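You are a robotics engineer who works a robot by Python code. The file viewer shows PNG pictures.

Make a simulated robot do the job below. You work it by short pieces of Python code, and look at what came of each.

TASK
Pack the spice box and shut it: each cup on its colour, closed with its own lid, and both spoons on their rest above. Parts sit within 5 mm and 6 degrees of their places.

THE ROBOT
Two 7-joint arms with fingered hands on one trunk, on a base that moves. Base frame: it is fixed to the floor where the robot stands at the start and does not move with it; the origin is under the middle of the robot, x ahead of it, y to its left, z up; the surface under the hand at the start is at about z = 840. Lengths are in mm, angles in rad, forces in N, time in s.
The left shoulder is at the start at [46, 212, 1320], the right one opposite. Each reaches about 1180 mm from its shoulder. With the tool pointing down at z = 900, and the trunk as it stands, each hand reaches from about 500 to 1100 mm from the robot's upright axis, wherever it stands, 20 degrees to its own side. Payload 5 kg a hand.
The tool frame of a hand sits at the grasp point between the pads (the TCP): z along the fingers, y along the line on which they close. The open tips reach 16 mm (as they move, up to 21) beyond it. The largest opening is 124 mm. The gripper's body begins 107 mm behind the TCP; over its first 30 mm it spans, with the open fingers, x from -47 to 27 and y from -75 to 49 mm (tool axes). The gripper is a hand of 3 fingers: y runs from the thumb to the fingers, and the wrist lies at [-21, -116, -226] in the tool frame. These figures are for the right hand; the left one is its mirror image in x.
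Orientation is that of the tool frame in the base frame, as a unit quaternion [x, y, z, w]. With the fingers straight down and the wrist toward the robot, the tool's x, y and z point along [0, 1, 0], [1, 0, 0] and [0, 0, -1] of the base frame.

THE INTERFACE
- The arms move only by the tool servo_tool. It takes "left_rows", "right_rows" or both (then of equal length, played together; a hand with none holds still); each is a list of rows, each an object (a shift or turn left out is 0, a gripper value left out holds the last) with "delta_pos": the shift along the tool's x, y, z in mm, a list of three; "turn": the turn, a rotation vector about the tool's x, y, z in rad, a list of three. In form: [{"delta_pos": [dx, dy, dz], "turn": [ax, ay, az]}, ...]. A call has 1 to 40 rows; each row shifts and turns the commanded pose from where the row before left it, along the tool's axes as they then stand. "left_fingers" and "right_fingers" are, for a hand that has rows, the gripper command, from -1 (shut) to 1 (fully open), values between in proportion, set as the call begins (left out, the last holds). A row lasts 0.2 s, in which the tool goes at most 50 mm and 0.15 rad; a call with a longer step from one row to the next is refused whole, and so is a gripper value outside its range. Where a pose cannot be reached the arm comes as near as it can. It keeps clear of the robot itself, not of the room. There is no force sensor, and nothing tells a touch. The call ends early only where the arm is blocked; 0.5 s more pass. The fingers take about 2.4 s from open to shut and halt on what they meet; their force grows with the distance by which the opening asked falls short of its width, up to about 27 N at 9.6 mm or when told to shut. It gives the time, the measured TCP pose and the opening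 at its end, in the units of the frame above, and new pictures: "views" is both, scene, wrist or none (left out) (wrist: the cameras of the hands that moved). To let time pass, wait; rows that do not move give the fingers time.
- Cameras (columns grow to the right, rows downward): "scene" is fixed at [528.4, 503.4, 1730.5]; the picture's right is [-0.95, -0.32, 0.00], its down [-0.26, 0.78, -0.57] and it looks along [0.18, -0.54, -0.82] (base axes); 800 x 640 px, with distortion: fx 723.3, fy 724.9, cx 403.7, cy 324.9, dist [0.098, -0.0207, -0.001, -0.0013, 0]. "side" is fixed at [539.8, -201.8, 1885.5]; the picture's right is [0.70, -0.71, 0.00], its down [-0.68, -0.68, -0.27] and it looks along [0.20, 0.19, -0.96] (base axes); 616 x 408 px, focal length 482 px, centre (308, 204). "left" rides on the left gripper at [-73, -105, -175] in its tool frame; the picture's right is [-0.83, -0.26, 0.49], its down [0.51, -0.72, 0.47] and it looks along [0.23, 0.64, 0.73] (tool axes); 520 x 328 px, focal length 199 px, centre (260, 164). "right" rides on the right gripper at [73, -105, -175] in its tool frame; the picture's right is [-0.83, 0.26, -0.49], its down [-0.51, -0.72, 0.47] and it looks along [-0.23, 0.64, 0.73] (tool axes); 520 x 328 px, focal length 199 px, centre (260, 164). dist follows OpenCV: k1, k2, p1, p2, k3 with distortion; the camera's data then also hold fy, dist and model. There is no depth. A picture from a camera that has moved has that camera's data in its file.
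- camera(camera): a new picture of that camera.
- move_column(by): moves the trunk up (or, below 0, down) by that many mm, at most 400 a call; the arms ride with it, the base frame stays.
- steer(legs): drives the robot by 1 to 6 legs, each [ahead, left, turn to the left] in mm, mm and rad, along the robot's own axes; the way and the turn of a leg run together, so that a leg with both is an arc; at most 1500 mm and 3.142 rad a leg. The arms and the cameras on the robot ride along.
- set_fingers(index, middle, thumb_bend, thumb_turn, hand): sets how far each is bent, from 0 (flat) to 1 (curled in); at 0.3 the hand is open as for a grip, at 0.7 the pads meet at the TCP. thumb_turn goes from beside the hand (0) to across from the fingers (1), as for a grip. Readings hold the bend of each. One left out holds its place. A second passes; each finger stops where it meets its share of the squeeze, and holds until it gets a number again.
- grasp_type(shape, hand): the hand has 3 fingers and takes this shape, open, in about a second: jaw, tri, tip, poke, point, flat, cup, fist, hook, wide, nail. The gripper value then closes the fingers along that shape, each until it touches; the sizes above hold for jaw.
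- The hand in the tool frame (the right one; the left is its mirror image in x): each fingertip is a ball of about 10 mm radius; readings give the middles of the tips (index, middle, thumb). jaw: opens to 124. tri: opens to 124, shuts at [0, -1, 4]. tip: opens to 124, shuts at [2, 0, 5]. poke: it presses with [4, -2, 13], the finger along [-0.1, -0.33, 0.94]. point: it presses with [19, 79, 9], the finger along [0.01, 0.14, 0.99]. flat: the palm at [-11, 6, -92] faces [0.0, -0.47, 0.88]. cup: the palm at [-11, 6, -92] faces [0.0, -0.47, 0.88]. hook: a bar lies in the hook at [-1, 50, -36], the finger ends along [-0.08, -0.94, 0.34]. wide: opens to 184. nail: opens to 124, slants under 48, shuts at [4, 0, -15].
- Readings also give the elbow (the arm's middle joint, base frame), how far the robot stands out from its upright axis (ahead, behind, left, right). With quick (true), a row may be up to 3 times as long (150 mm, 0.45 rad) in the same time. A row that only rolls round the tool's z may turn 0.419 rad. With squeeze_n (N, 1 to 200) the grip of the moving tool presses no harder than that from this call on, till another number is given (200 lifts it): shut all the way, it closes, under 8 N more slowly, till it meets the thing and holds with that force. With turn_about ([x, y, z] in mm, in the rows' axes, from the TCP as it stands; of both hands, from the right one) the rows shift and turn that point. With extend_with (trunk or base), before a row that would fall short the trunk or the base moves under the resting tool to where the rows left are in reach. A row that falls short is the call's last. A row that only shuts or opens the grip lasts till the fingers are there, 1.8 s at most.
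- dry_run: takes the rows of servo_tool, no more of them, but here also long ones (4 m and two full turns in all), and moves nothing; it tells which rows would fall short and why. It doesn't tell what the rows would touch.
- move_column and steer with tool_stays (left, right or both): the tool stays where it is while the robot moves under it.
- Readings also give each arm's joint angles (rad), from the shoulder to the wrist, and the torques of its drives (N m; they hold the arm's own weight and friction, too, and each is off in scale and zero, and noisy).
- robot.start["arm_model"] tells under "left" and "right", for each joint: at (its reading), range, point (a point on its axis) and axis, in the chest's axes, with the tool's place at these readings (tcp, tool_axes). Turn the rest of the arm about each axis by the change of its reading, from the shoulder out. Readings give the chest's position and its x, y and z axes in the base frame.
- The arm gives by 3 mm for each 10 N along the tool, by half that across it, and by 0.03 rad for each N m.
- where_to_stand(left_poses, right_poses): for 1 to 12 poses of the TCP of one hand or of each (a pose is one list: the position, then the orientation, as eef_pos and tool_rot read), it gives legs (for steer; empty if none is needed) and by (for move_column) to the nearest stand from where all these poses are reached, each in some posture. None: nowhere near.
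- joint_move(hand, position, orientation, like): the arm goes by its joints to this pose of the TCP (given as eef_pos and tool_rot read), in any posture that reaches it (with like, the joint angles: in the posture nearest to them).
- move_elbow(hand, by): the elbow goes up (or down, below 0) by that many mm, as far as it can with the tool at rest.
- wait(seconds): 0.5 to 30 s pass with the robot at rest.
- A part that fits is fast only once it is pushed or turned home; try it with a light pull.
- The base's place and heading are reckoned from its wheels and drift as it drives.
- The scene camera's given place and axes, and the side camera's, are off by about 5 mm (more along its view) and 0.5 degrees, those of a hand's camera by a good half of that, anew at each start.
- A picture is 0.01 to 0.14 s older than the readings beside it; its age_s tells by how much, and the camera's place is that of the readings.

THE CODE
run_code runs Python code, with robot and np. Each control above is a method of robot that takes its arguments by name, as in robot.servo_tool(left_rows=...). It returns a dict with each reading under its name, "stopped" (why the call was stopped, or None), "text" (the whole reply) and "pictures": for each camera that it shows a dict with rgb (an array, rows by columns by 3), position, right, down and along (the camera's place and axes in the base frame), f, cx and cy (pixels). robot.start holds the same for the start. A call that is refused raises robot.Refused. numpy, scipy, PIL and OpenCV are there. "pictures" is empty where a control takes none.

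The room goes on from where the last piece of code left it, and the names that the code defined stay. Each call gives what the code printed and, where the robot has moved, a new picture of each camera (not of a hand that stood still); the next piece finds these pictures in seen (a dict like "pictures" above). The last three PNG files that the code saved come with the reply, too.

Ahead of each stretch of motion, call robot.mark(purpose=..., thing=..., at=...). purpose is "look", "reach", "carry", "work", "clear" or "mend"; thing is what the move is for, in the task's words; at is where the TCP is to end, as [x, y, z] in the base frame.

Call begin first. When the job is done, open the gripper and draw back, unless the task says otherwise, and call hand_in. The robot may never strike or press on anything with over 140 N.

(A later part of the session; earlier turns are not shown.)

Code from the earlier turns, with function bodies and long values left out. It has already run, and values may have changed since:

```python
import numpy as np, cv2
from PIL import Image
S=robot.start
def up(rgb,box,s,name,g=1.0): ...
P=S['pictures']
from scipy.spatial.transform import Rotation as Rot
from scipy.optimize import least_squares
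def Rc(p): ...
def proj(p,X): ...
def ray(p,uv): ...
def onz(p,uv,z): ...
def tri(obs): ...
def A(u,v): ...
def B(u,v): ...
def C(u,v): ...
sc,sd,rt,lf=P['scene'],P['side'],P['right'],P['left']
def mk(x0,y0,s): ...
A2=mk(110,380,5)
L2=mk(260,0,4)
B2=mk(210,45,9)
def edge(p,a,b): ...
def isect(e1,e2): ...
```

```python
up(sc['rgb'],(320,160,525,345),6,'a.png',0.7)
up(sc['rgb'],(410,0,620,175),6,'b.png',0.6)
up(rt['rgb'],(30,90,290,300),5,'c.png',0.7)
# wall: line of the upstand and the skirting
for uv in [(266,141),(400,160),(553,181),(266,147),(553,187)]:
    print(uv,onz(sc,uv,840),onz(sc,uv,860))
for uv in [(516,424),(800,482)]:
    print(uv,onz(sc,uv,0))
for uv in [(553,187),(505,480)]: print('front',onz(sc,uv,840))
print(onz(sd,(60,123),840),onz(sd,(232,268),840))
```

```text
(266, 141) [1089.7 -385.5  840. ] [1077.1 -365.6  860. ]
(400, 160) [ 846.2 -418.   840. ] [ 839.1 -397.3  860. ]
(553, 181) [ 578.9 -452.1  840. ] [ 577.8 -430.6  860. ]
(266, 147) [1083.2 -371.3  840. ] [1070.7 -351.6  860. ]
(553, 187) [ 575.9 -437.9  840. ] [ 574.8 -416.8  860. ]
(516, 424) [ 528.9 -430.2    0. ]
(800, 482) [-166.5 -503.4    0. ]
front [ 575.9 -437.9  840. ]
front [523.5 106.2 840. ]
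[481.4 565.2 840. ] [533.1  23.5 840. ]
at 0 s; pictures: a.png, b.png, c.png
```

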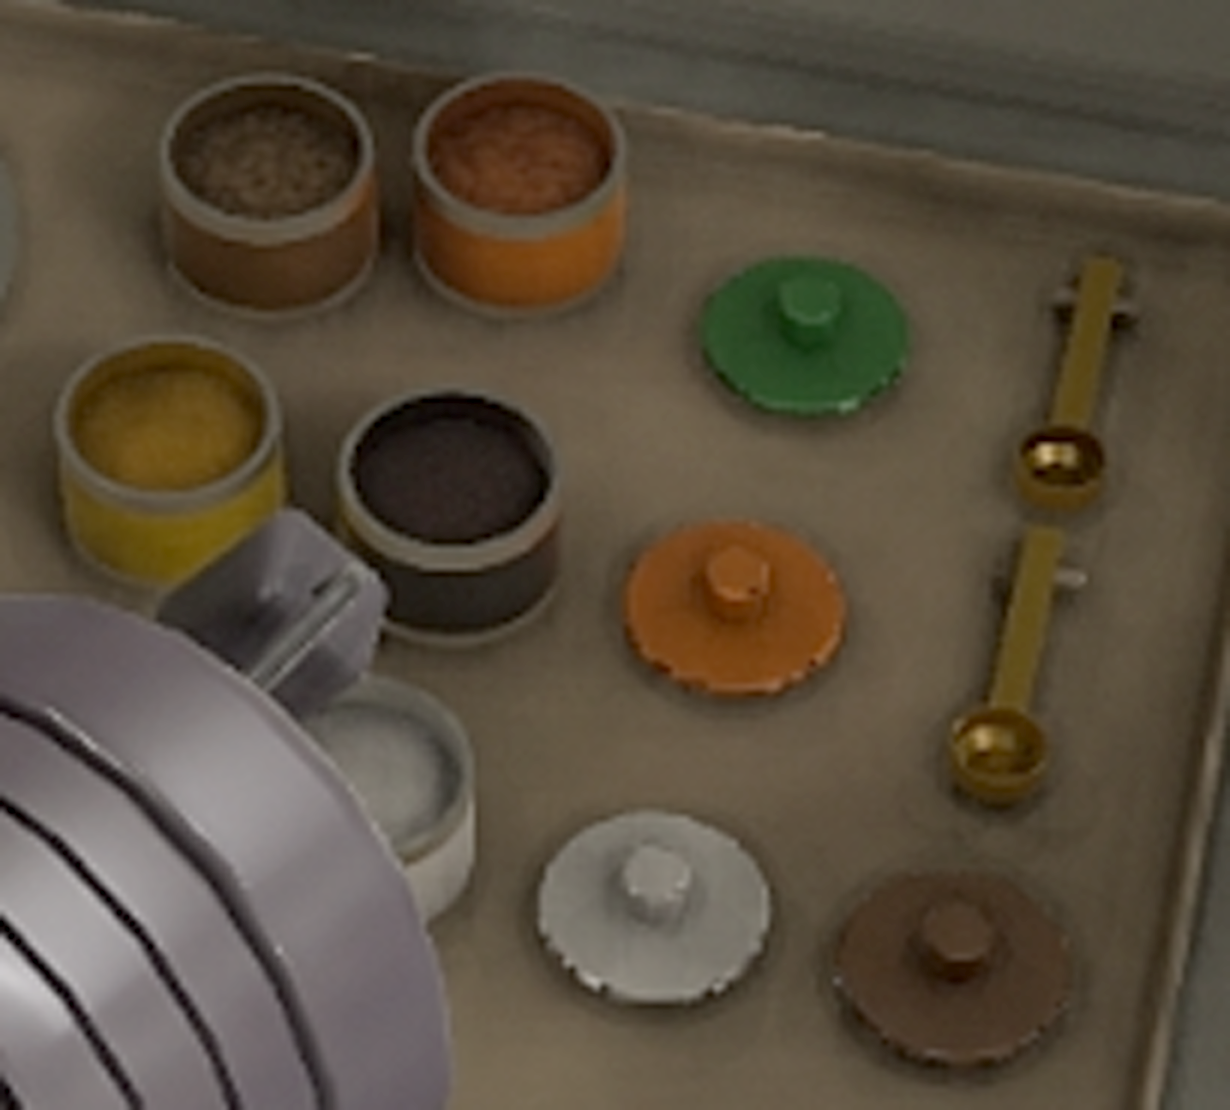

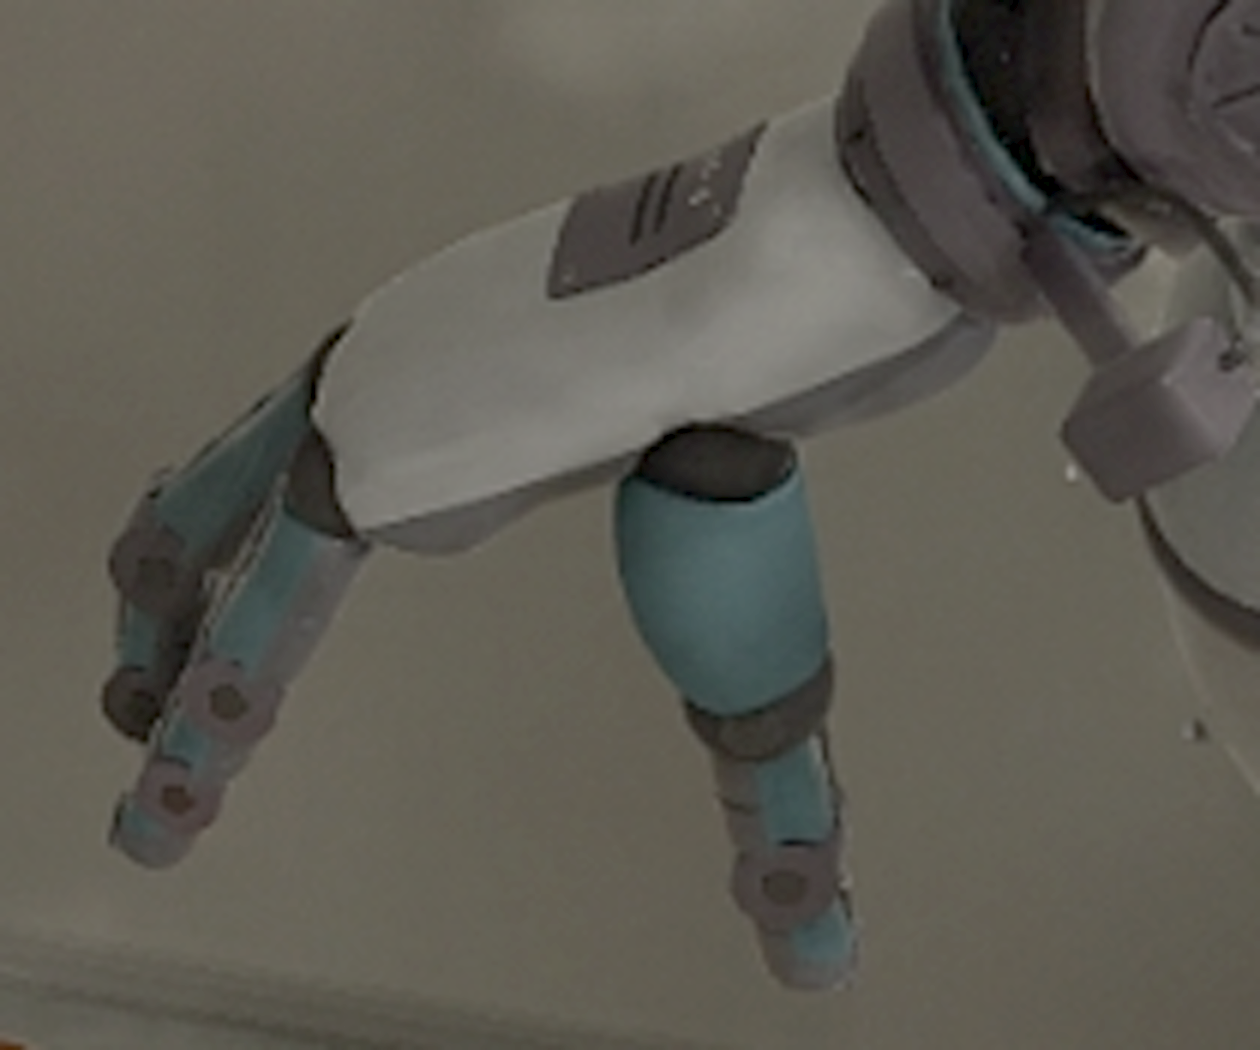

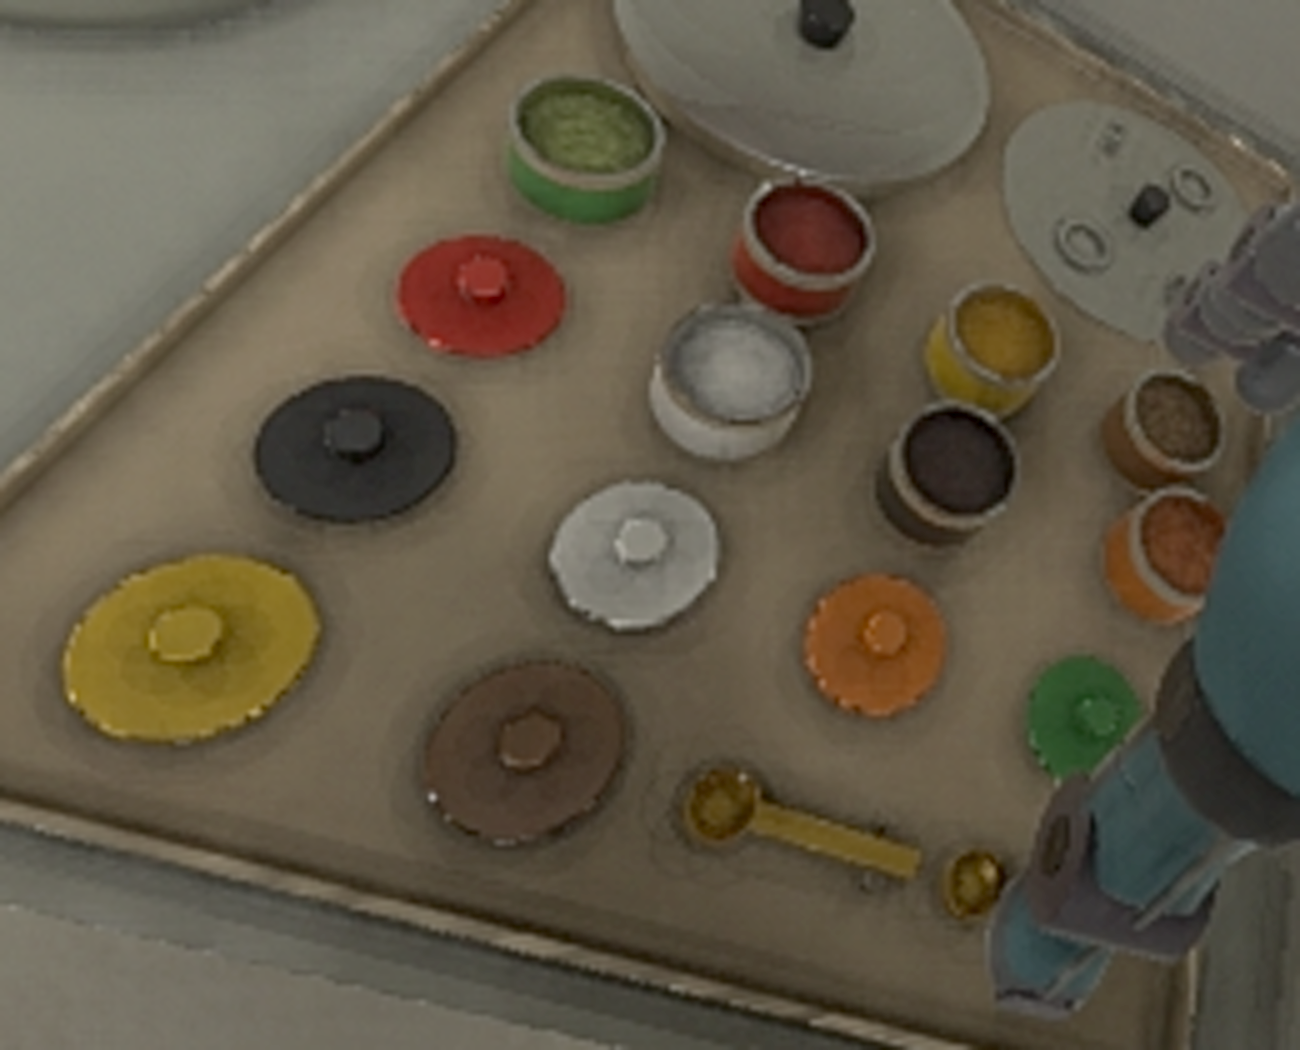

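```python
from scipy.ndimage import map_coordinates, gaussian_filter
def circ(c,r,n=48,a=None):
    a=np.linspace(0,2*np.pi,n,endpoint=False) if a is None else a
    return np.stack([c[0]+r*np.cos(a),c[1]+r*np.sin(a),np.full(len(a),float(c[2]))],1)
def samp(img,uv):
    return np.stack([map_coordinates(img[...,k].astype(float),[uv[...,1],uv[...,0]],order=1,mode='nearest') for k in range(3)],-1)
def draw(p,curves,box,s,name=None,g=0.7,pts=None):
    x0,y0,x1,y1=[int(v) for v in box]
    H,W=p['rgb'].shape[:2]; x0=max(x0,0);y0=max(y0,0);x1=min(x1,W);y1=min(y1,H)
    im=cv2.resize(p['rgb'][y0:y1,x0:x1],None,fx=s,fy=s,interpolation=cv2.INTER_CUBIC)
    im=np.ascontiguousarray((255*(im/255.)**g).astype(np.uint8))
    for X in curves:
        uv=(proj(p,X)-[x0,y0]+.5)*s-.5
        for q in uv:
            if abs(q).max()<1e4: cv2.circle(im,(int(round(q[0])),int(round(q[1]))),1,(0,255,255),-1)
    if pts is not None:
        for q in (np.array(pts)-[x0,y0]+.5)*s-.5: cv2.circle(im,(int(round(q[0])),int(round(q[1]))),1,(255,0,255),-1)
    if name: Image.fromarray(im).save(name)
    return im
def edges(p,c,r,w=2.5,n=64,thr=8,chroma=False):
    X=circ(c,r,n);uv=proj(p,X)
    t=np.roll(uv,-1,0)-np.roll(uv,1,0);t/=np.linalg.norm(t,axis=1)[:,None];nn=np.stack([t[:,1],-t[:,0]],1)
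    s=np.arange(-w-1,w+1.01,0.125)
    q=uv[:,None]+s[None,:,None]*nn[:,None]
    v=(samp(p['rgb'],q)+samp(p['rgb'],q+.6*t[:,None])+samp(p['rgb'],q-.6*t[:,None]))/3
    g=np.linalg.norm(v[:,12:]-v[:,:-12],axis=2); ss=s[6:-6]
    out=[]
    H,W=p['rgb'].shape[:2]
    for i in range(n):
        j=np.argmax(g[i])
        if j<2 or j>len(ss)-3 or g[i,j]<thr: continue
        lo,hi=max(j-6,0),min(j+7,len(ss)); ww=np.clip(g[i,lo:hi]-.7*g[i,j],0,None)
        e=uv[i]+nn[i]*(ww@ss[lo:hi])/ww.sum()
        if 1<e[0]<W-2 and 1<e[1]<H-2: out.append(e)
    return np.array(out).reshape(-1,2)
def rays(p,uv):
    x=(uv[:,0]-p['cx'])/p['f']; y=(uv[:,1]-p['cy'])/p.get('fy',p['f'])
    if p.get('dist') is not None:
        xy=cv2.undistortPoints(np.stack([x,y],1)[:,None],np.eye(3),np.array(p['dist'],float))[:,0];x,y=xy.T
    return np.stack([x,y,np.ones(len(x))],1)@np.linalg.inv(Rc(p)).T
def onzs(p,uv,z):
    d=rays(p,np.atleast_2d(np.array(uv,float))); return p['position']+d*((z-p['position'][2])/d[:,2])[:,None]
def fitc(p,c,r,w=3,fixr=False,it=3,thr=8):
    c=np.array(c,float)
    for k in range(it):
        e=edges(p,c,r,w if k==0 else 1.5,thr=thr)
        if len(e)<8: return c,r,e,9
        Y=onzs(p,e,c[2])
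        f=lambda x:np.hypot(Y[:,0]-x[0],Y[:,1]-x[1])-(r if fixr else x[2])
        x=least_squares(f,[c[0],c[1],r],loss='cauchy',f_scale=.6).x
        c[:2]=x[:2]
        if not fixr: r=x[2]
    res=f(x)
    return c,r,e[abs(res)<1.5],np.median(abs(res))
# image centres (pixels) of circles
cen={
'lid_y':dict(scene=A(800,743),side=B(212,651),right=C(205,659)),
'lid_k':dict(side=B(279,571),right=C(303,539)),
'lid_w':dict(scene=A(687,544),side=B(385,657),right=C(471,602)),
'lid_b':dict(scene=A(837,573),side=B(319,740),right=C(406,719)),
'lid_o':dict(scene=A(727,393),right=C(615,656)),
'lid_g':dict(scene=A(763,257)),
'lid_r':dict(side=B(344,494),right=C(379,447),left=L2(867,766)),
'mk_w':dict(scene=A2(596,562),side=B2(522,592),left=L2(268,845)),
'mk_r':dict(scene=A2(352,597),side=B2(594,399),left=L2(189,791),right=C(148,128)),
'mk_g':dict(scene=A2(479,389),side=B2(745,549),left=L2(279,748)),
'mk_y':dict(scene=A2(471,782),side=B2(372,439),left=L2(177,885)),
'mk_b':dict(scene=A2(715,358),left=L2(369,801)),
'mk_k':dict(scene=A2(838,528),left=L2(361,907)),
'mk_o':dict(side=B2(296,639),left=L2(260,950)),
}
EO={}
for n,d in cen.items():
    z,r=(851,28) if n[:3]=='lid' else (844,27)
    for k,uv in d.items():
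        c,rr,e,m=fitc(P[k],onz(P[k],uv,z),r,w=2)
        EO[n,k]=e; print(n,k,c,round(rr,1),len(e),round(m,2))
```

```text
lid_y scene [611.9 -21.3 851. ] 28.6 64 0.32
lid_y side [608.  -19.5 851. ] 28.3 64 0.36
lid_y right [608.2 -23.6 851. ] 28.3 63 0.33
lid_k side [683.3 -12.3 851. ] 29.1 64 0.18
lid_k right [683.1 -16.8 851. ] 28.8 64 0.17
lid_w scene [ 697.2 -113.5  851. ] 28.9 63 0.17
lid_w side [ 692.6 -111.1  851. ] 28.7 63 0.24
lid_w right [ 693.5 -114.9  851. ] 28.5 64 0.47
lid_b scene [ 621.5 -120.3  851. ] 28.8 46 0.6
lid_b side [ 617.3 -117.2  851. ] 28.5 47 0.47
lid_b right [ 619.7 -122.   851. ] 28.8 39 0.58
lid_o scene [ 706.5 -212.9  851. ] 28.7 61 0.37
lid_o right [ 703.4 -213.3  851. ] 28.7 59 0.44
lid_g scene [ 716.9 -311.6  851. ] 29.1 58 0.41
lid_r side [759.   -5.1 851. ] 29.3 63 0.33
lid_r right [758.   -9.3 851. ] 28.7 62 0.43
lid_r left [759.4  -4.1 851. ] 29.1 64 0.17
mk_w scene [853.9 235.3 844. ] 26.2 64 0.08
mk_w side [847.9 237.8 844. ] 25.8 60 0.14
mk_w left [846.7 236.9 844. ] 25.9 64 0.13
mk_r scene [907.9 262.7 844. ] 26.0 64 0.08
mk_r side [901.1 265.4 844. ] 25.6 56 0.15
mk_r left [899.8 264.5 844. ] 25.1 57 0.21
mk_r right [896.7 259.6 844. ] 25.1 51 0.2
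mk_g scene [904.7 201.9 844. ] 25.8 61 0.33
mk_g side [898.6 203.8 844. ] 25.7 39 0.85
mk_g left [896.9 203.7 844. ] 25.5 41 0.31
mk_y scene [857.1 295.4 844. ] 26.0 40 0.06
mk_y side [850.8 298.7 844. ] 26.4 47 0.47
mk_y left [849.5 296.7 844. ] 25.3 54 0.25
mk_b scene [850.3 175.  844. ] 26.1 59 0.14
mk_b left [843.  177.1 844. ] 25.0 58 0.22
mk_k scene [799.7 208.  844. ] 26.2 48 0.08
mk_k left [793.5 209.7 844. ] 25.4 43 0.18
mk_o side [797.5 270.7 844. ] 26.1 49 0.29
mk_o left [795.8 269.3 844. ] 25.4 43 0.34
at 0 s; pictures: none, as the robot has not moved
```

```python
CORR={k:np.zeros(6) for k in P}
def cc(p,k,x=None):
    x=CORR[k] if x is None else x
    q=dict(p);R=Rc(p);U,_,Vt=np.linalg.svd(R);R=U@Vt
    q['position']=p['position']+x[:3]@R
    R2=Rot.from_rotvec(x[3:]).as_matrix()@R
    q['right'],q['down'],q['along']=R2
    return q
cols='wrgybko'
ang=dict(r=0,y=1,o=2,k=3,b=4,g=5)
def markxy(bx,c):
    if c=='w': return np.array(bx[:2])
    a=bx[2]+ang[c]*np.pi/3; return np.array(bx[:2])+bx[3]*np.array([np.cos(a),np.sin(a)])
def cres(q,e,c,r):
    Y=onzs(q,e,c[2]); d=Y[:,:2]-c[:2]; n=np.linalg.norm(d,axis=1)
    Y2=Y.copy();Y2[:,:2]=c[:2]+d/n[:,None]*r
    return np.sign(n-r)*np.linalg.norm(proj(q,Y2)-e,axis=1)
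lid0={c:np.mean([onz(P[k],uv,851)[:2] for k,uv in cen['lid_'+c].items()],0) for c in cols}
KS=['scene','side','left','right']
def unp(x):
    return {k:x[6*i:6*i+6] for i,k in enumerate(KS)},x[24:38].reshape(7,2),x[38],x[39],x[40:44],x[44],x[45]
def f(x):
    co,L,zl,rl,bx,zm,rm=unp(x); Q={k:cc(P[k],k,co[k]) for k in KS}; r=[]
    for (n,k),e in EO.items():
        c=n[-1]
        if n[0]=='l': v=cres(Q[k],e,np.r_[L[cols.index(c)],zl],rl)
        else: v=cres(Q[k],e,np.r_[markxy(bx,c),zm],rm)
        r.append(np.tanh(v/.6)*.6/.3/3)
    for k in KS:
        s=1 if k in('scene','side') else .55
        r+= [co[k][:3]/(np.array([3,3,5])*s),co[k][3:]/(np.radians(.35)*s)]
    r.append([(zm-843)/3])
    return np.concatenate(r)
x0=np.r_[np.zeros(24),np.ravel([lid0[c] for c in cols]),851,28.7,849,237,.47,60,844,26]
sol=least_squares(f,x0,x_scale='jac')
co,L,zl,rl,bx,zm,rm=unp(sol.x)
np.set_printoptions(precision=2)
for k in KS: print(k,co[k][:3],np.degrees(co[k][3:])); CORR[k]=co[k].copy()
print(L,zl,rl,bx,zm,rm,sol.cost)
sg=np.sqrt(np.diag(np.linalg.inv(sol.jac.T@sol.jac)));print(sg[24:])
Q={k:cc(P[k],k) for k in KS}
LID={c:L[i].copy() for i,c in enumerate(cols)};BX=bx.copy()
A3=mk(320,160,6);C3=mk(30,90,5)
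cupc={'b':dict(scene=A3(268,152),side=B(746,661),right=C3(1171,421)),
'o':dict(scene=A3(520,152),side=B(713,753)),
'y':dict(scene=A3(168,420),side=B(631,572),right=C3(1001,336)),
'k':dict(scene=A3(448,472),right=C3(959,461)),
'w':dict(side=B(454,568),right=C3(736,364)),
'r':dict(side=B(519,484),left=L2(915,487),right=C3(810,229)),
'g':dict(side=B(409,405),left=L2(713,618),right=C3(587,128))}
CUP={}
for c,d in cupc.items():
    X,e=tri([(Q[k],uv) for k,uv in d.items()]);print(c,X,e);CUP[c]=X
for n,o in dict(
 ylid=[('scene',A(803,725)),('side',B(210,648)),('right',C3(186,631))],
 wlid=[('scene',A3(657,870)),('side',B(385,652)),('right',C3(642,539))],
 blid=[('scene',A3(958,930)),('side',B(319,738)),('right',C3(531,737))],
 olid=[('scene',A3(737,569)),('right',C3(887,630))],
 glid=[('scene',A3(810,298)),('right',C3(1100,714))],
 sp1=[('scene',A3(998,745)),('right',C3(723,800)),('side',B(392,797))],
 sp1e=[('scene',A3(1044,528)),('right',C3(917,863))],
 sp2=[('scene',A3(1061,455)),('right',C3(976,882))],
 sp2e=[('scene',A3(1103,258)),('side',B(596,964))],
 bigk=[('scene',A(66,467)),('side',B(584,301)),('right',C(586,274)),('left',L2(555,409))],
 insk=[('scene',A(195,183)),('side',B(819,468)),('right',C(781,390)),('left',L2(889,175))],
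 ring1=[('scene',A(266,257)),('side',B(744,495)),('right',C3(1082,243)),('left',L2(920,265))],
 ring2=[('right',C3(1191,186)),('left',L2(843,147))],
 fork1=[('scene',A(298,174)),('side',B(818,546))],
 fork2=[('right',C3(1114,138)),('left',L2(746,211))],
).items(): print(n,*tri([(Q[k],uv) for k,uv in o]))
```

```text
scene [0.23 2.43 2.97] [ 0.02 -0.13  0.46]
side [ 0.37 -0.25 -0.07] [ 0.06 -0.1   0.29]
left [-0.03 -0.86 -1.47] [-0.04  0.05  0.02]
right [-0.09 -0.06 -1.01] [ 0.01 -0.01 -0.23]
[[ 694.53 -113.46]
 [ 760.5    -6.94]
 [ 715.2  -311.41]
 [ 608.92  -21.5 ]
 [ 619.63 -120.14]
 [ 684.7   -14.42]
 [ 704.26 -212.73]] 848.1072383713126 28.907739158268722 [848.22 236.57   0.47  60.31] 841.685270009735 25.874177023870722 76.02199301126336
[1.76 1.5  1.85 1.48 1.98 2.03 1.64 1.43 1.7  1.51 1.72 1.45 1.84 1.71 2.17 0.13 2.01 1.7  0.   0.27 2.28 0.12]
b [ 865.86 -297.37  877.92] [array([-0.1,  0.9]), array([-0.4,  0.2]), array([ 0.8, -0.3])]
o [ 801.92 -323.16  877.09] [array([-0.1, -0.1]), array([-0.1,  0.1])]
y [ 856.52 -198.19  877.93] [array([-0.2,  0.5]), array([-0.4,  0.4]), array([ 0.5, -0.3])]
k [ 781.45 -206.11  878.45] [array([0., 0.]), array([ 0., -0.])]
w [ 770.52 -106.14  878.41] [array([-0.2, -0.2]), array([0.3, 0.1])]
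r [847.95 -97.18 881.83] [array([-0.2, -0.1]), array([-0.1, -0.4]), array([-0.1,  0.3])]
g [835.52   0.82 880.52] [array([-0.1,  0.1]), array([-0.1, -0. ]), array([ 0., -0.])]
ylid [608.93 -21.73 862.33] [array([-0.1, -0.1]), array([-0.2, -0.2]), array([0.2, 0.2])]
wlid [ 694.43 -113.22  863.12] [array([-0.2, -0. ]), array([0. , 0.3]), array([-0.1, -0.2])]
blid [ 619.24 -121.64  861.24] [array([ 0., -0.]), array([-0. , -0.3]), array([0.1, 0.4])]
olid [ 704.37 -212.14  863.57] [array([-0.1, -0.1]), array([-0.1,  0.1])]
glid [ 714.65 -313.33  860.1 ] [array([-0. , -0.1]), array([-0.,  0.])]
sp1 [ 626.46 -186.95  852.97] [array([-0.2, -0.1]), array([-0.3,  0.1]), array([0.1, 0.1])]
sp1e [ 634.14 -263.78  849.66] [array([0., 0.]), array([ 0., -0.])]
sp2 [ 636.09 -288.14  851.8 ] [array([0.1, 0.1]), array([ 0.1, -0.1])]
sp2e [ 644.37 -362.66  851.2 ] [array([-0.2, -0.1]), array([-0.1,  0.1])]
bigk [989.54 -34.35 877.92] [array([0.3, 0.6]), array([ 0.1, -0.1]), array([ 0.2, -0.2]), array([0.2, 0. ])]
insk [1019.36 -244.05  865.85] [array([ 0.9, -0.2]), array([ 0.3, -0.4]), array([ 0.6, -0.5]), array([-0.5,  1.5])]
ring1 [ 969.   -218.59  850.88] [array([ 0.3, -0.1]), array([-0.2,  0.1]), array([ 0.4, -0.3]), array([-0.6,  0.6])]
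ring2 [1068.32 -267.39  851.96] [array([ 0.4, -0.3]), array([0. , 0.7])]
fork1 [ 978.57 -282.64  850.09] [array([0., 0.]), array([ 0., -0.])]
fork2 [1064.12 -207.44  852.97] [array([ 0.4, -0.3]), array([0. , 0.6])]
at 0 s; pictures: none, as the robot has not moved
```

```python
def fitmulti(views,c,r,w=2,fixz=False,it=3,thr=6):
    x=np.r_[c,r].astype(float)
    for k in range(it):
        E=[(q,edges(q,x[:3],x[3],w if k==0 else 1.3,n=120,thr=thr)) for q in views]
        E=[(q,e) for q,e in E if len(e)>5]
        g=lambda y:np.concatenate([cres(q,e,np.r_[y[:2],c[2] if fixz else y[2]],y[3]) for q,e in E])
        x=least_squares(g,x,loss='cauchy',f_scale=.3).x
    return x,[round(float(np.median(abs(cres(q,e,x[:3],x[3])))),2) for q,e in E]
for uv in [A2(98,520),A2(480,831),A2(875,600),A2(150,320)]: print(onz(Q['scene'],uv,925),end=' ')
print()
pts={'scene':[A2(98,520),A2(480,831),A2(875,600),A2(150,320),A2(250,772),A2(310,140)],'side':[B2(103,430),B2(500,85),B2(892,450),B2(500,795),B2(290,745),B2(775,675),B2(235,180)],'left':[L2(58,820),L2(250,630),L2(443,830),L2(250,999),L2(130,945),L2(370,670)]}
g=lambda y:np.concatenate([cres(Q[k],np.array(e),y[:3],y[3]) for k,e in pts.items()])
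s=least_squares(g,[848,236,925,100]);print('rim',s.x,s.fun)
pts={'scene':[A2(230,325),A2(340,210),A2(430,160),A2(165,450)],'side':[B2(200,310),B2(280,235),B2(510,160),B2(135,470),B2(860,410),B2(700,210)],'left':[L2(250,660),L2(130,715),L2(350,690),L2(80,830)]}
s2=least_squares(g,[848,236,900,98]);print('ledge',s2.x,s2.fun)
print('ins',fitmulti([Q[k] for k in KS],[1019,-244,846],95,w=4))
print('big',fitmulti([Q[k] for k in KS],[989.5,-34.4,858],101,w=4))
cur=[]
for c,X in CUP.items(): cur+=[circ([X[0],X[1],878],28),circ([X[0],X[1],843],28)]
draw(Q['scene'],cur,(320,160,525,345),6,'a.png')
draw(Q['right'],cur,(100,90,290,240),6,'b.png')
draw(Q['scene'],[circ(s.x[:3],s.x[3],100),circ(s2.x[:3],s2.x[3],100),circ([BX[0],BX[1],841.7],s2.x[3],100)],(110,380,330,590),5,'c.png')
```

```text
[930.16 288.54 925.  ] [813.67 325.02 925.  ] [754.03 249.93 925.  ] [945.53 241.02 925.  ] 
rim [848.65 235.59 927.38  96.14] [ 0.38  0.65  0.29 -0.25 -0.43  0.84  0.27  0.56  0.36  0.02 -0.11 -0.84  0.49 -0.19 -0.35  0.55  0.98 -2.99 -1.26]
ledge [848.48 237.26 903.61  90.55] [-0.63  0.56  0.76  0.04 -0.11 -0.44 -0.17  0.45  0.71 -0.09 -0.12 -0.22 -1.46  0.4 ]
ins (array([1021.54, -244.64,  844.4 ,   92.75]), [0.13, 0.27, 1.0, 0.2])
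big (array([991.07, -33.95, 854.89, 100.89]), [0.22, 0.15, 0.34, 0.11])
at 0 s; pictures: a.png, b.png, c.png
```

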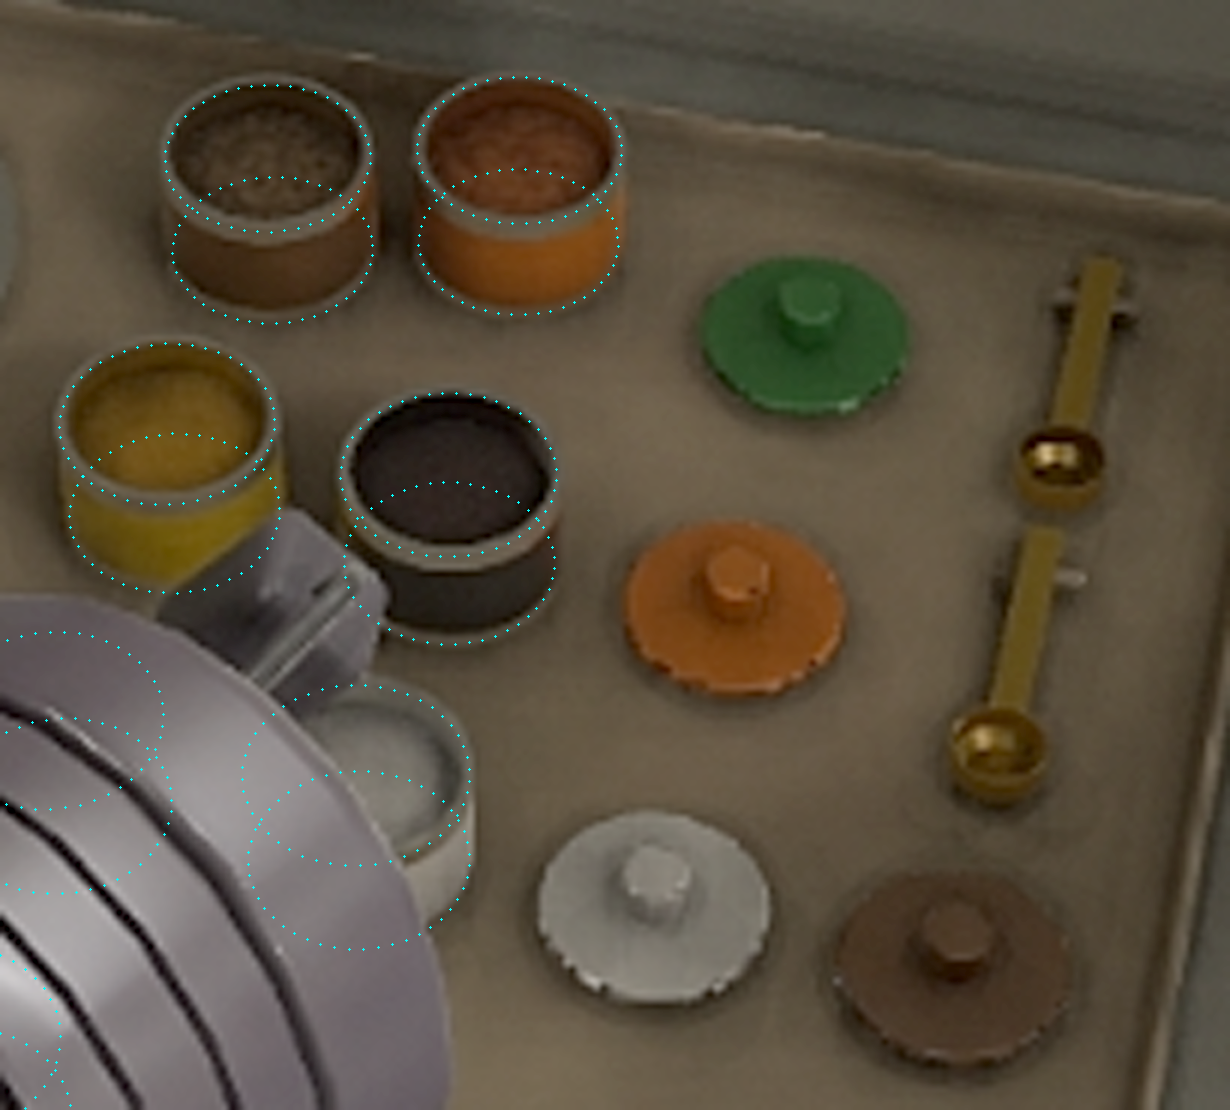

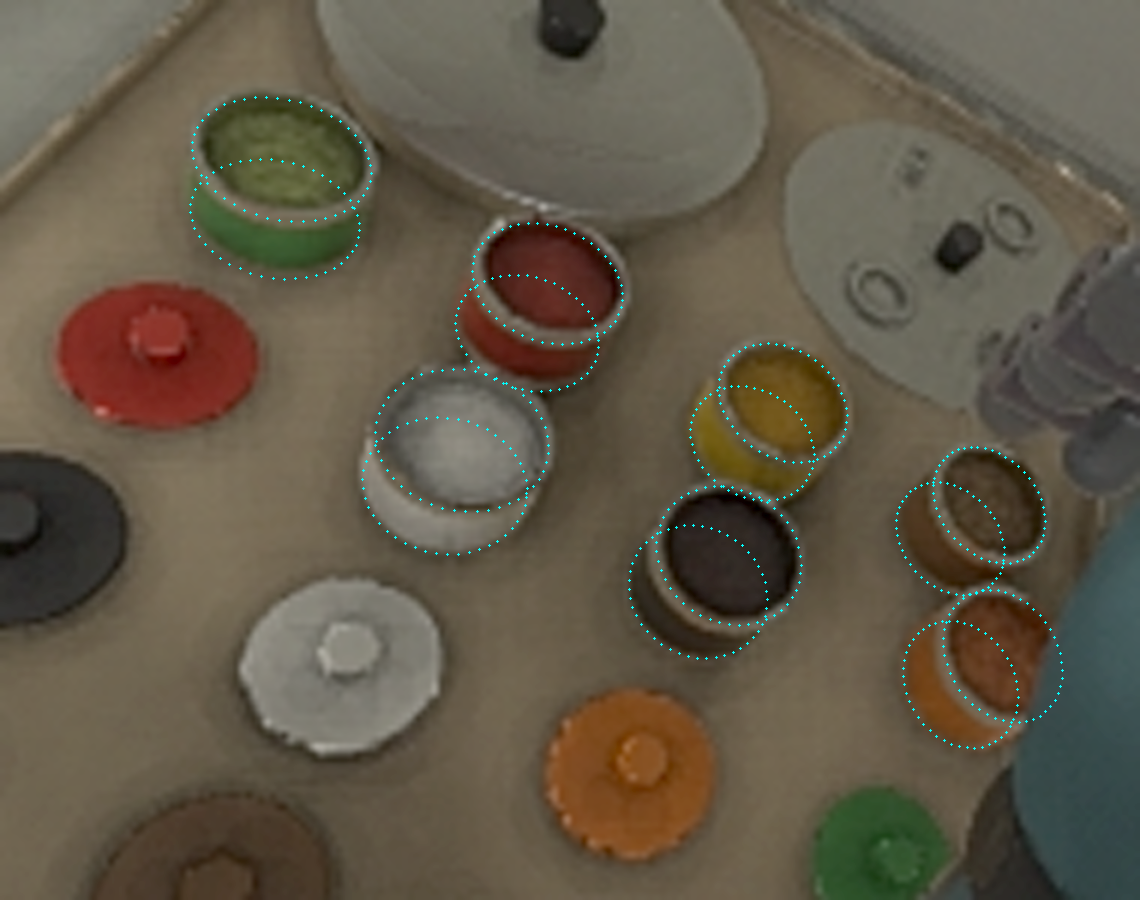

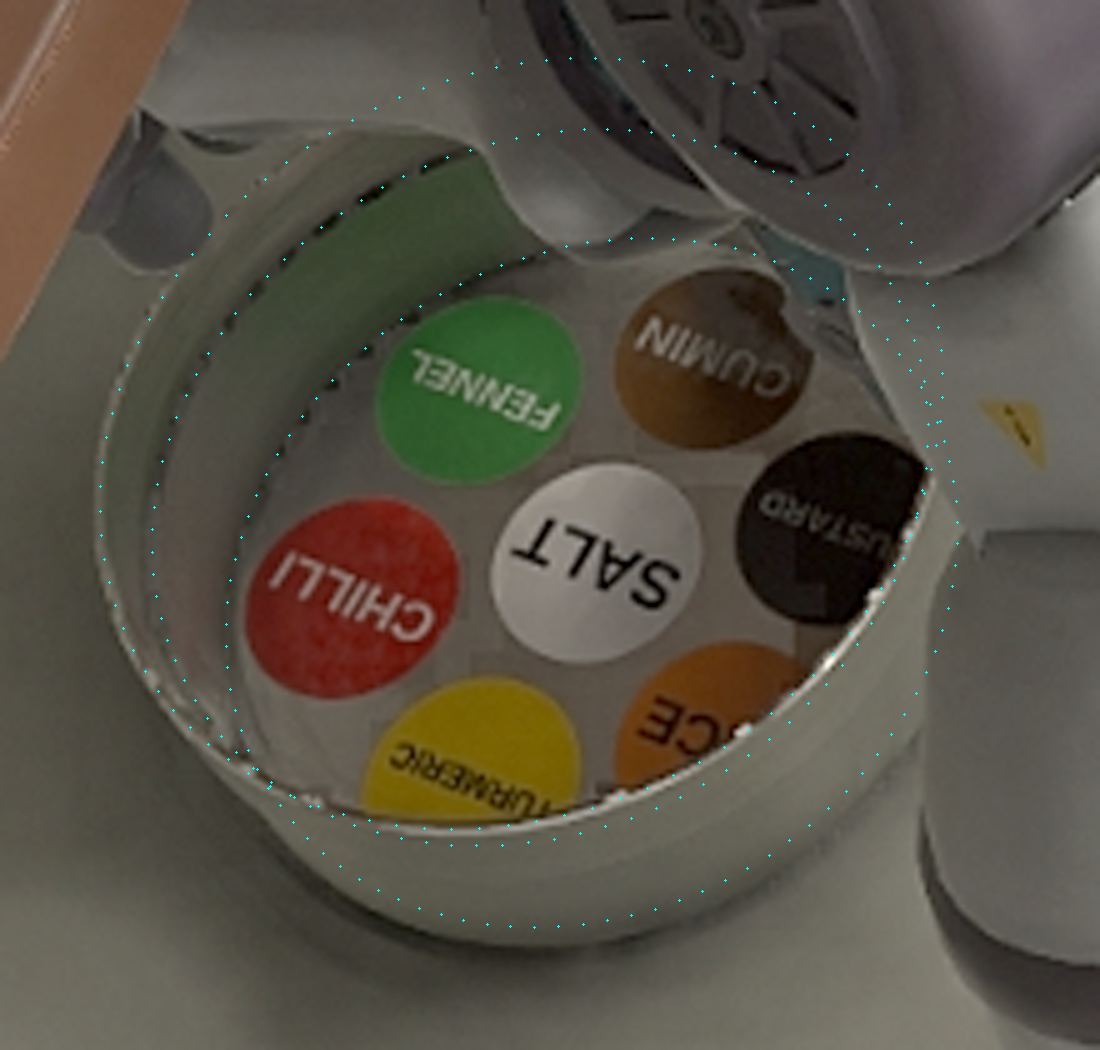

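```python
def Ryaw(deg,tilt=0):
    R0=np.array([[0,1,0],[1,0,0],[0,0,-1.]]).T
    return Rot.from_euler('z',deg,degrees=True).as_matrix()@R0@Rot.from_euler('x',tilt,degrees=True).as_matrix()
def pose(r,h): return np.array(r[h+'_eef_pos'],float),Rot.from_quat(r[h+'_tool_rot']).as_matrix()
def row(p0,R0,p1,R1): return dict(delta_pos=(R0.T@(np.array(p1)-p0)).tolist(),turn=Rot.from_matrix(R0.T@R1).as_rotvec().tolist())
def dry(h,st,wps):
    p,R=st;rows=[]
    for q,R1 in wps:
        rows.append(row(p,R,q,R1));p,R=np.array(q,float),R1
    return robot.dry_run(**{h+'_rows':rows})
d=dry('right',pose(S,'right'),[([715,-311,860],Ryaw(0))]);print(d)
for h in('right','left'):
  for t,y in [([715,-311,860],-20),([866,-297,890],-15),([1021,-244,860],0),([1021,-244,860],-20),([902,264,890],20),([851,297,890],20),([851,297,890],0),([609,-21,860],0),([609,-21,860],20),([640,-330,855],0)]:
    print(h,t,y,dry(h,pose(S,h),[([t[0],t[1],1000],Ryaw(y)),(t,Ryaw(y))])['text'][:400])
```

```text
{'stopped': None, 'text': 'every row is in reach\nright fingertips at the last pose, as now bent (base frame): [[786.0, -302.0, 856.0], [787.0, -327.0, 855.0], [643.0, -311.0, 858.0]]', 'every row is in reach': '', 'right fingertips at the last pose, as now bent (base frame)': [[786.0, -302.0, 856.0], [787.0, -327.0, 855.0], [643.0, -311.0, 858.0]], 'pictures': {}}
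right [715, -311, 860] -20 every row is in reach
right fingertips at the last pose, as now bent (base frame): [[785.0, -327.0, 856.0], [777.0, -351.0, 855.0], [647.0, -287.0, 858.0]]
right [866, -297, 890] -15 every row is in reach
right fingertips at the last pose, as now bent (base frame): [[937.0, -307.0, 885.0], [931.0, -331.0, 884.0], [796.0, -279.0, 888.0]]
right [1021, -244, 860] 0 every row is in reach
right fingertips at the last pose, as now bent (base frame): [[1092.0, -235.0, 855.0], [1093.0, -260.0, 854.0], [949.0, -244.0, 858.0]]
right [1021, -244, 860] -20 every row is in reach
right fingertips at the last pose, as now bent (base frame): [[1091.0, -260.0, 855.0], [1083.0, -284.0, 854.0], [953.0, -220.0, 858.0]]
right [902, 264, 890] 20 right hand would fall short: row 1 (row 1: the arm would meet the other arm; short by 3.0 mm and 0.0 rad; another posture of the arm reaches the last pose; with extend_with the robot looks for a place from which the rows are in reach)
right fingertips at the last pose, as now bent (base frame): [[966.0, 296.0, 886.0], [975.0, 273.0, 885.0], [834.0, 239.0, 888.0]]
right [851, 297, 890] 20 right hand would fall short: row 1, 2 (row 1: the arm would meet the other arm; short by 42.0 mm and 0.017 rad; another posture of the arm reaches the last pose; with extend_with the robot looks for a place from which the rows are in reach)
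right fingertips at the last pose, as now bent (base frame): [[915.0, 329.0, 886.0], [924.0, 306.0, 885.0], [783.0, 272.0, 888.0]]
right [851, 297, 890] 0 right hand would fall short: row 1, 2 (row 1: the arm would meet the other arm; short by 75.0 mm and 0.0 rad; the last pose is in reach with the trunk moved by 50.0 mm; with extend_with the robot looks for a place from which the rows are in reach)
right fingertips at the last pose, as now bent (base frame): [[922.0, 306.0, 886.0], [923.0, 281.0, 885.0], [779.0, 297.0, 888.0]]
right [609, -21, 860] 0 every row is in reach
right fingertips at the last pose, as now bent (base frame): [[680.0, -12.0, 856.0], [681.0, -37.0, 855.0], [537.0, -21.0, 858.0]]
right [609, -21, 860] 20 every row is in reach
right fingertips at the last pose, as now bent (base frame): [[673.0, 11.0, 856.0], [682.0, -12.0, 855.0], [541.0, -46.0, 858.0]]
right [640, -330, 855] 0 every row is in reach
right fingertips at the last pose, as now bent (base frame): [[711.0, -321.0, 851.0], [712.0, -346.0, 850.0], [568.0, -330.0, 853.0]]
left [715, -311, 860] -20 left hand would fall short: row 1, 2 (row 1: the arm would meet the other arm; short by 100.0 mm and 0.052 rad; the last pose is in reach with the trunk moved by 50.0 mm; with extend_with the robot looks for a place from which the rows are in reach)
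left fingertips at the last pose, as now bent (base frame): [[778.0, -343.0, 857.0], [787.0, -319.0, 856.0], [647.0, -285.0, 859.0]]
left [866, -297, 890] -15 left hand would fall short: row 2 (row 2: the arm would meet the other arm; short by 97.0 mm and 0.0 rad; the last pose is in reach with the trunk moved by -50.0 mm; with extend_with the robot looks for a place from which the rows are in reach)
left fingertips at the last pose, as now bent (base frame): [[932.0, -323.0, 887.0], [938.0, -299.0, 886.0], [796.0, -277.0, 889.0]]
left [1021, -244, 860] 0 left hand would fall short: row 1, 2 (row 1: the arm is stretched; short by 55.0 mm and 0.0 rad; the last pose is in reach with the trunk moved by -200.0 mm; with extend_with the robot looks for a place from which the rows are in reach)
left fingertips at the last pose, as now bent (base frame): [[1092.0, -252.0, 857.0], [1092.0, -227.0, 856.0], [949.0, -243.0, 859.0]]
left [1021, -244, 860] -20 left hand would fall short: row 1, 2 (row 1: the arm is stretched; short by 50.0 mm and 0.035 rad; the last pose is in reach with the trunk moved by -200.0 mm; with extend_with the robot looks for a place from which the rows are in reach)
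left fingertips at the last pose, as now bent (base frame): [[1084.0, -276.0, 857.0], [1093.0, -252.0, 856.0], [953.0, -218.0, 859.0]]
left [902, 264, 890] 20 every row is in reach
left fingertips at the last pose, as now bent (base frame): [[972.0, 281.0, 887.0], [963.0, 304.0, 886.0], [834.0, 240.0, 889.0]]
left [851, 297, 890] 20 every row is in reach
left fingertips at the last pose, as now bent (base frame): [[921.0, 314.0, 887.0], [912.0, 337.0, 886.0], [783.0, 274.0, 889.0]]
left [851, 297, 890] 0 every row is in reach
left fingertips at the last pose, as now bent (base frame): [[922.0, 289.0, 887.0], [922.0, 314.0, 886.0], [779.0, 298.0, 889.0]]
left [609, -21, 860] 0 every row is in reach
left fingertips at the last pose, as now bent (base frame): [[680.0, -29.0, 857.0], [680.0, -4.0, 856.0], [537.0, -20.0, 859.0]]
left [609, -21, 860] 20 every row is in reach
left fingertips at the last pose, as now bent (base frame): [[679.0, -4.0, 857.0], [670.0, 20.0, 856.0], [541.0, -44.0, 859.0]]
left [640, -330, 855] 0 left hand would fall short: row 1, 2 (row 1: the arm would meet the other arm; short by 210.0 mm and 0.0 rad; the last pose is in reach with the trunk moved by 50.0 mm; with extend_with the robot looks for a place from which the rows are in reach)
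left fingertips at the last pose, as now bent (base frame): [[710.0, -338.0, 852.0], [710.0, -313.0, 851.0], [567.0, -329.0, 854.0]]
at 0 s; pictures: scene, side
```

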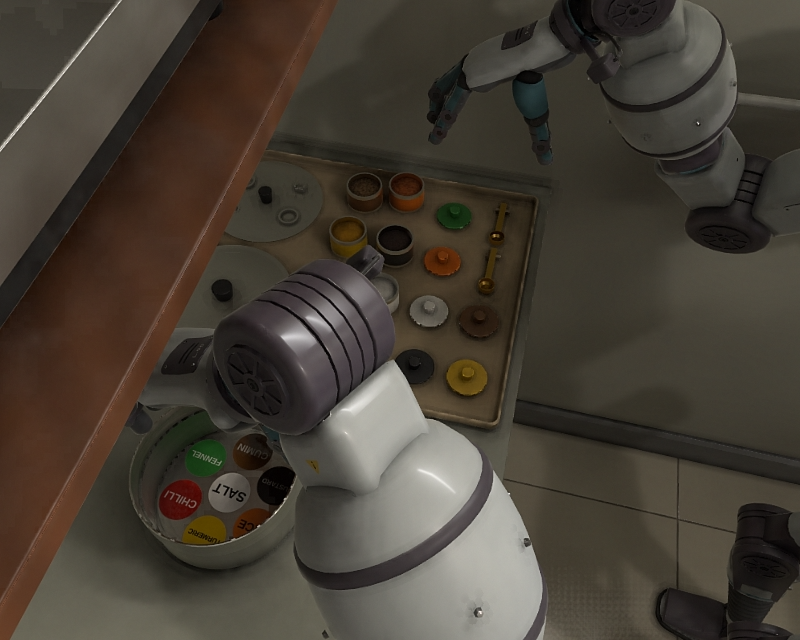

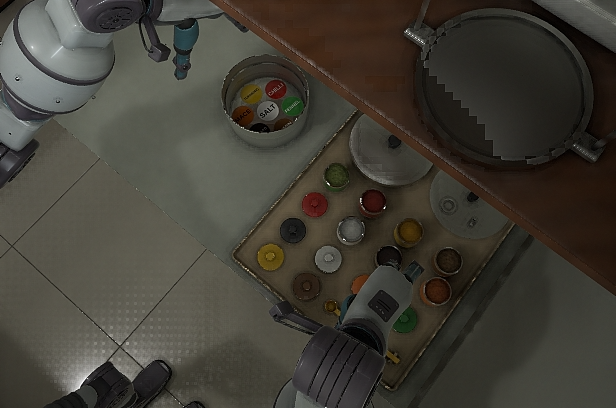

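```python
for off in ([0,150],[40,150],[40,200]):
  for t,y in [([715,-311,855],-10),([866,-297,890],-10),([1021,-244,852],0),([1021,-244,852],-20),([609,-21,855],0),([609,-21,855],20),([640,-330,850],0),([640,-330,850],6)]:
    t2=np.array(t)-np.r_[off,0]
    print(off,t,y,dry('right',pose(S,'right'),[([t2[0],t2[1],1000],Ryaw(y)),(t2,Ryaw(y))])['text'].split('\n')[0][:200])
print('counter left edge',onz(Q['left'],(164,240),840),onz(Q['left'],(165,325),840))
print('side corner',onz(Q['side'],(0,15),0),onz(Q['side'],(18,0),0))
print('back wall',onz(Q['left'],(260,150),840),onz(Q['left'],(330,112),840),onz(Q['left'],(475,8),840))
up(lf['rgb'],(0,150,260,328),4,'a.png',0.6)
```

```text
[0, 150] [715, -311, 855] -10 every row is in reach
[0, 150] [866, -297, 890] -10 every row is in reach
[0, 150] [1021, -244, 852] 0 every row is in reach
[0, 150] [1021, -244, 852] -20 every row is in reach
[0, 150] [609, -21, 855] 0 every row is in reach
[0, 150] [609, -21, 855] 20 every row is in reach
[0, 150] [640, -330, 850] 0 every row is in reach
[0, 150] [640, -330, 850] 6 every row is in reach
[40, 150] [715, -311, 855] -10 every row is in reach
[40, 150] [866, -297, 890] -10 every row is in reach
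[40, 150] [1021, -244, 852] 0 every row is in reach
[40, 150] [1021, -244, 852] -20 every row is in reach
[40, 150] [609, -21, 855] 0 every row is in reach
[40, 150] [609, -21, 855] 20 every row is in reach
[40, 150] [640, -330, 850] 0 every row is in reach
[40, 150] [640, -330, 850] 6 every row is in reach
[40, 200] [715, -311, 855] -10 every row is in reach
[40, 200] [866, -297, 890] -10 every row is in reach
[40, 200] [1021, -244, 852] 0 every row is in reach
[40, 200] [1021, -244, 852] -20 every row is in reach
[40, 200] [609, -21, 855] 0 every row is in reach
[40, 200] [609, -21, 855] 20 every row is in reach
[40, 200] [640, -330, 850] 0 every row is in reach
[40, 200] [640, -330, 850] 6 every row is in reach
counter left edge [1013.25  781.54  840.  ] [766.5  761.03 840.  ]
side corner [ 566.6  1798.05    0.  ] [ 672.43 1806.52    0.  ]
back wall [1137.06  335.15  840.  ] [1115.     85.67  840.  ] [1157.82 -360.15  840.  ]
at 0 s; pictures: scene, side, a.png
```

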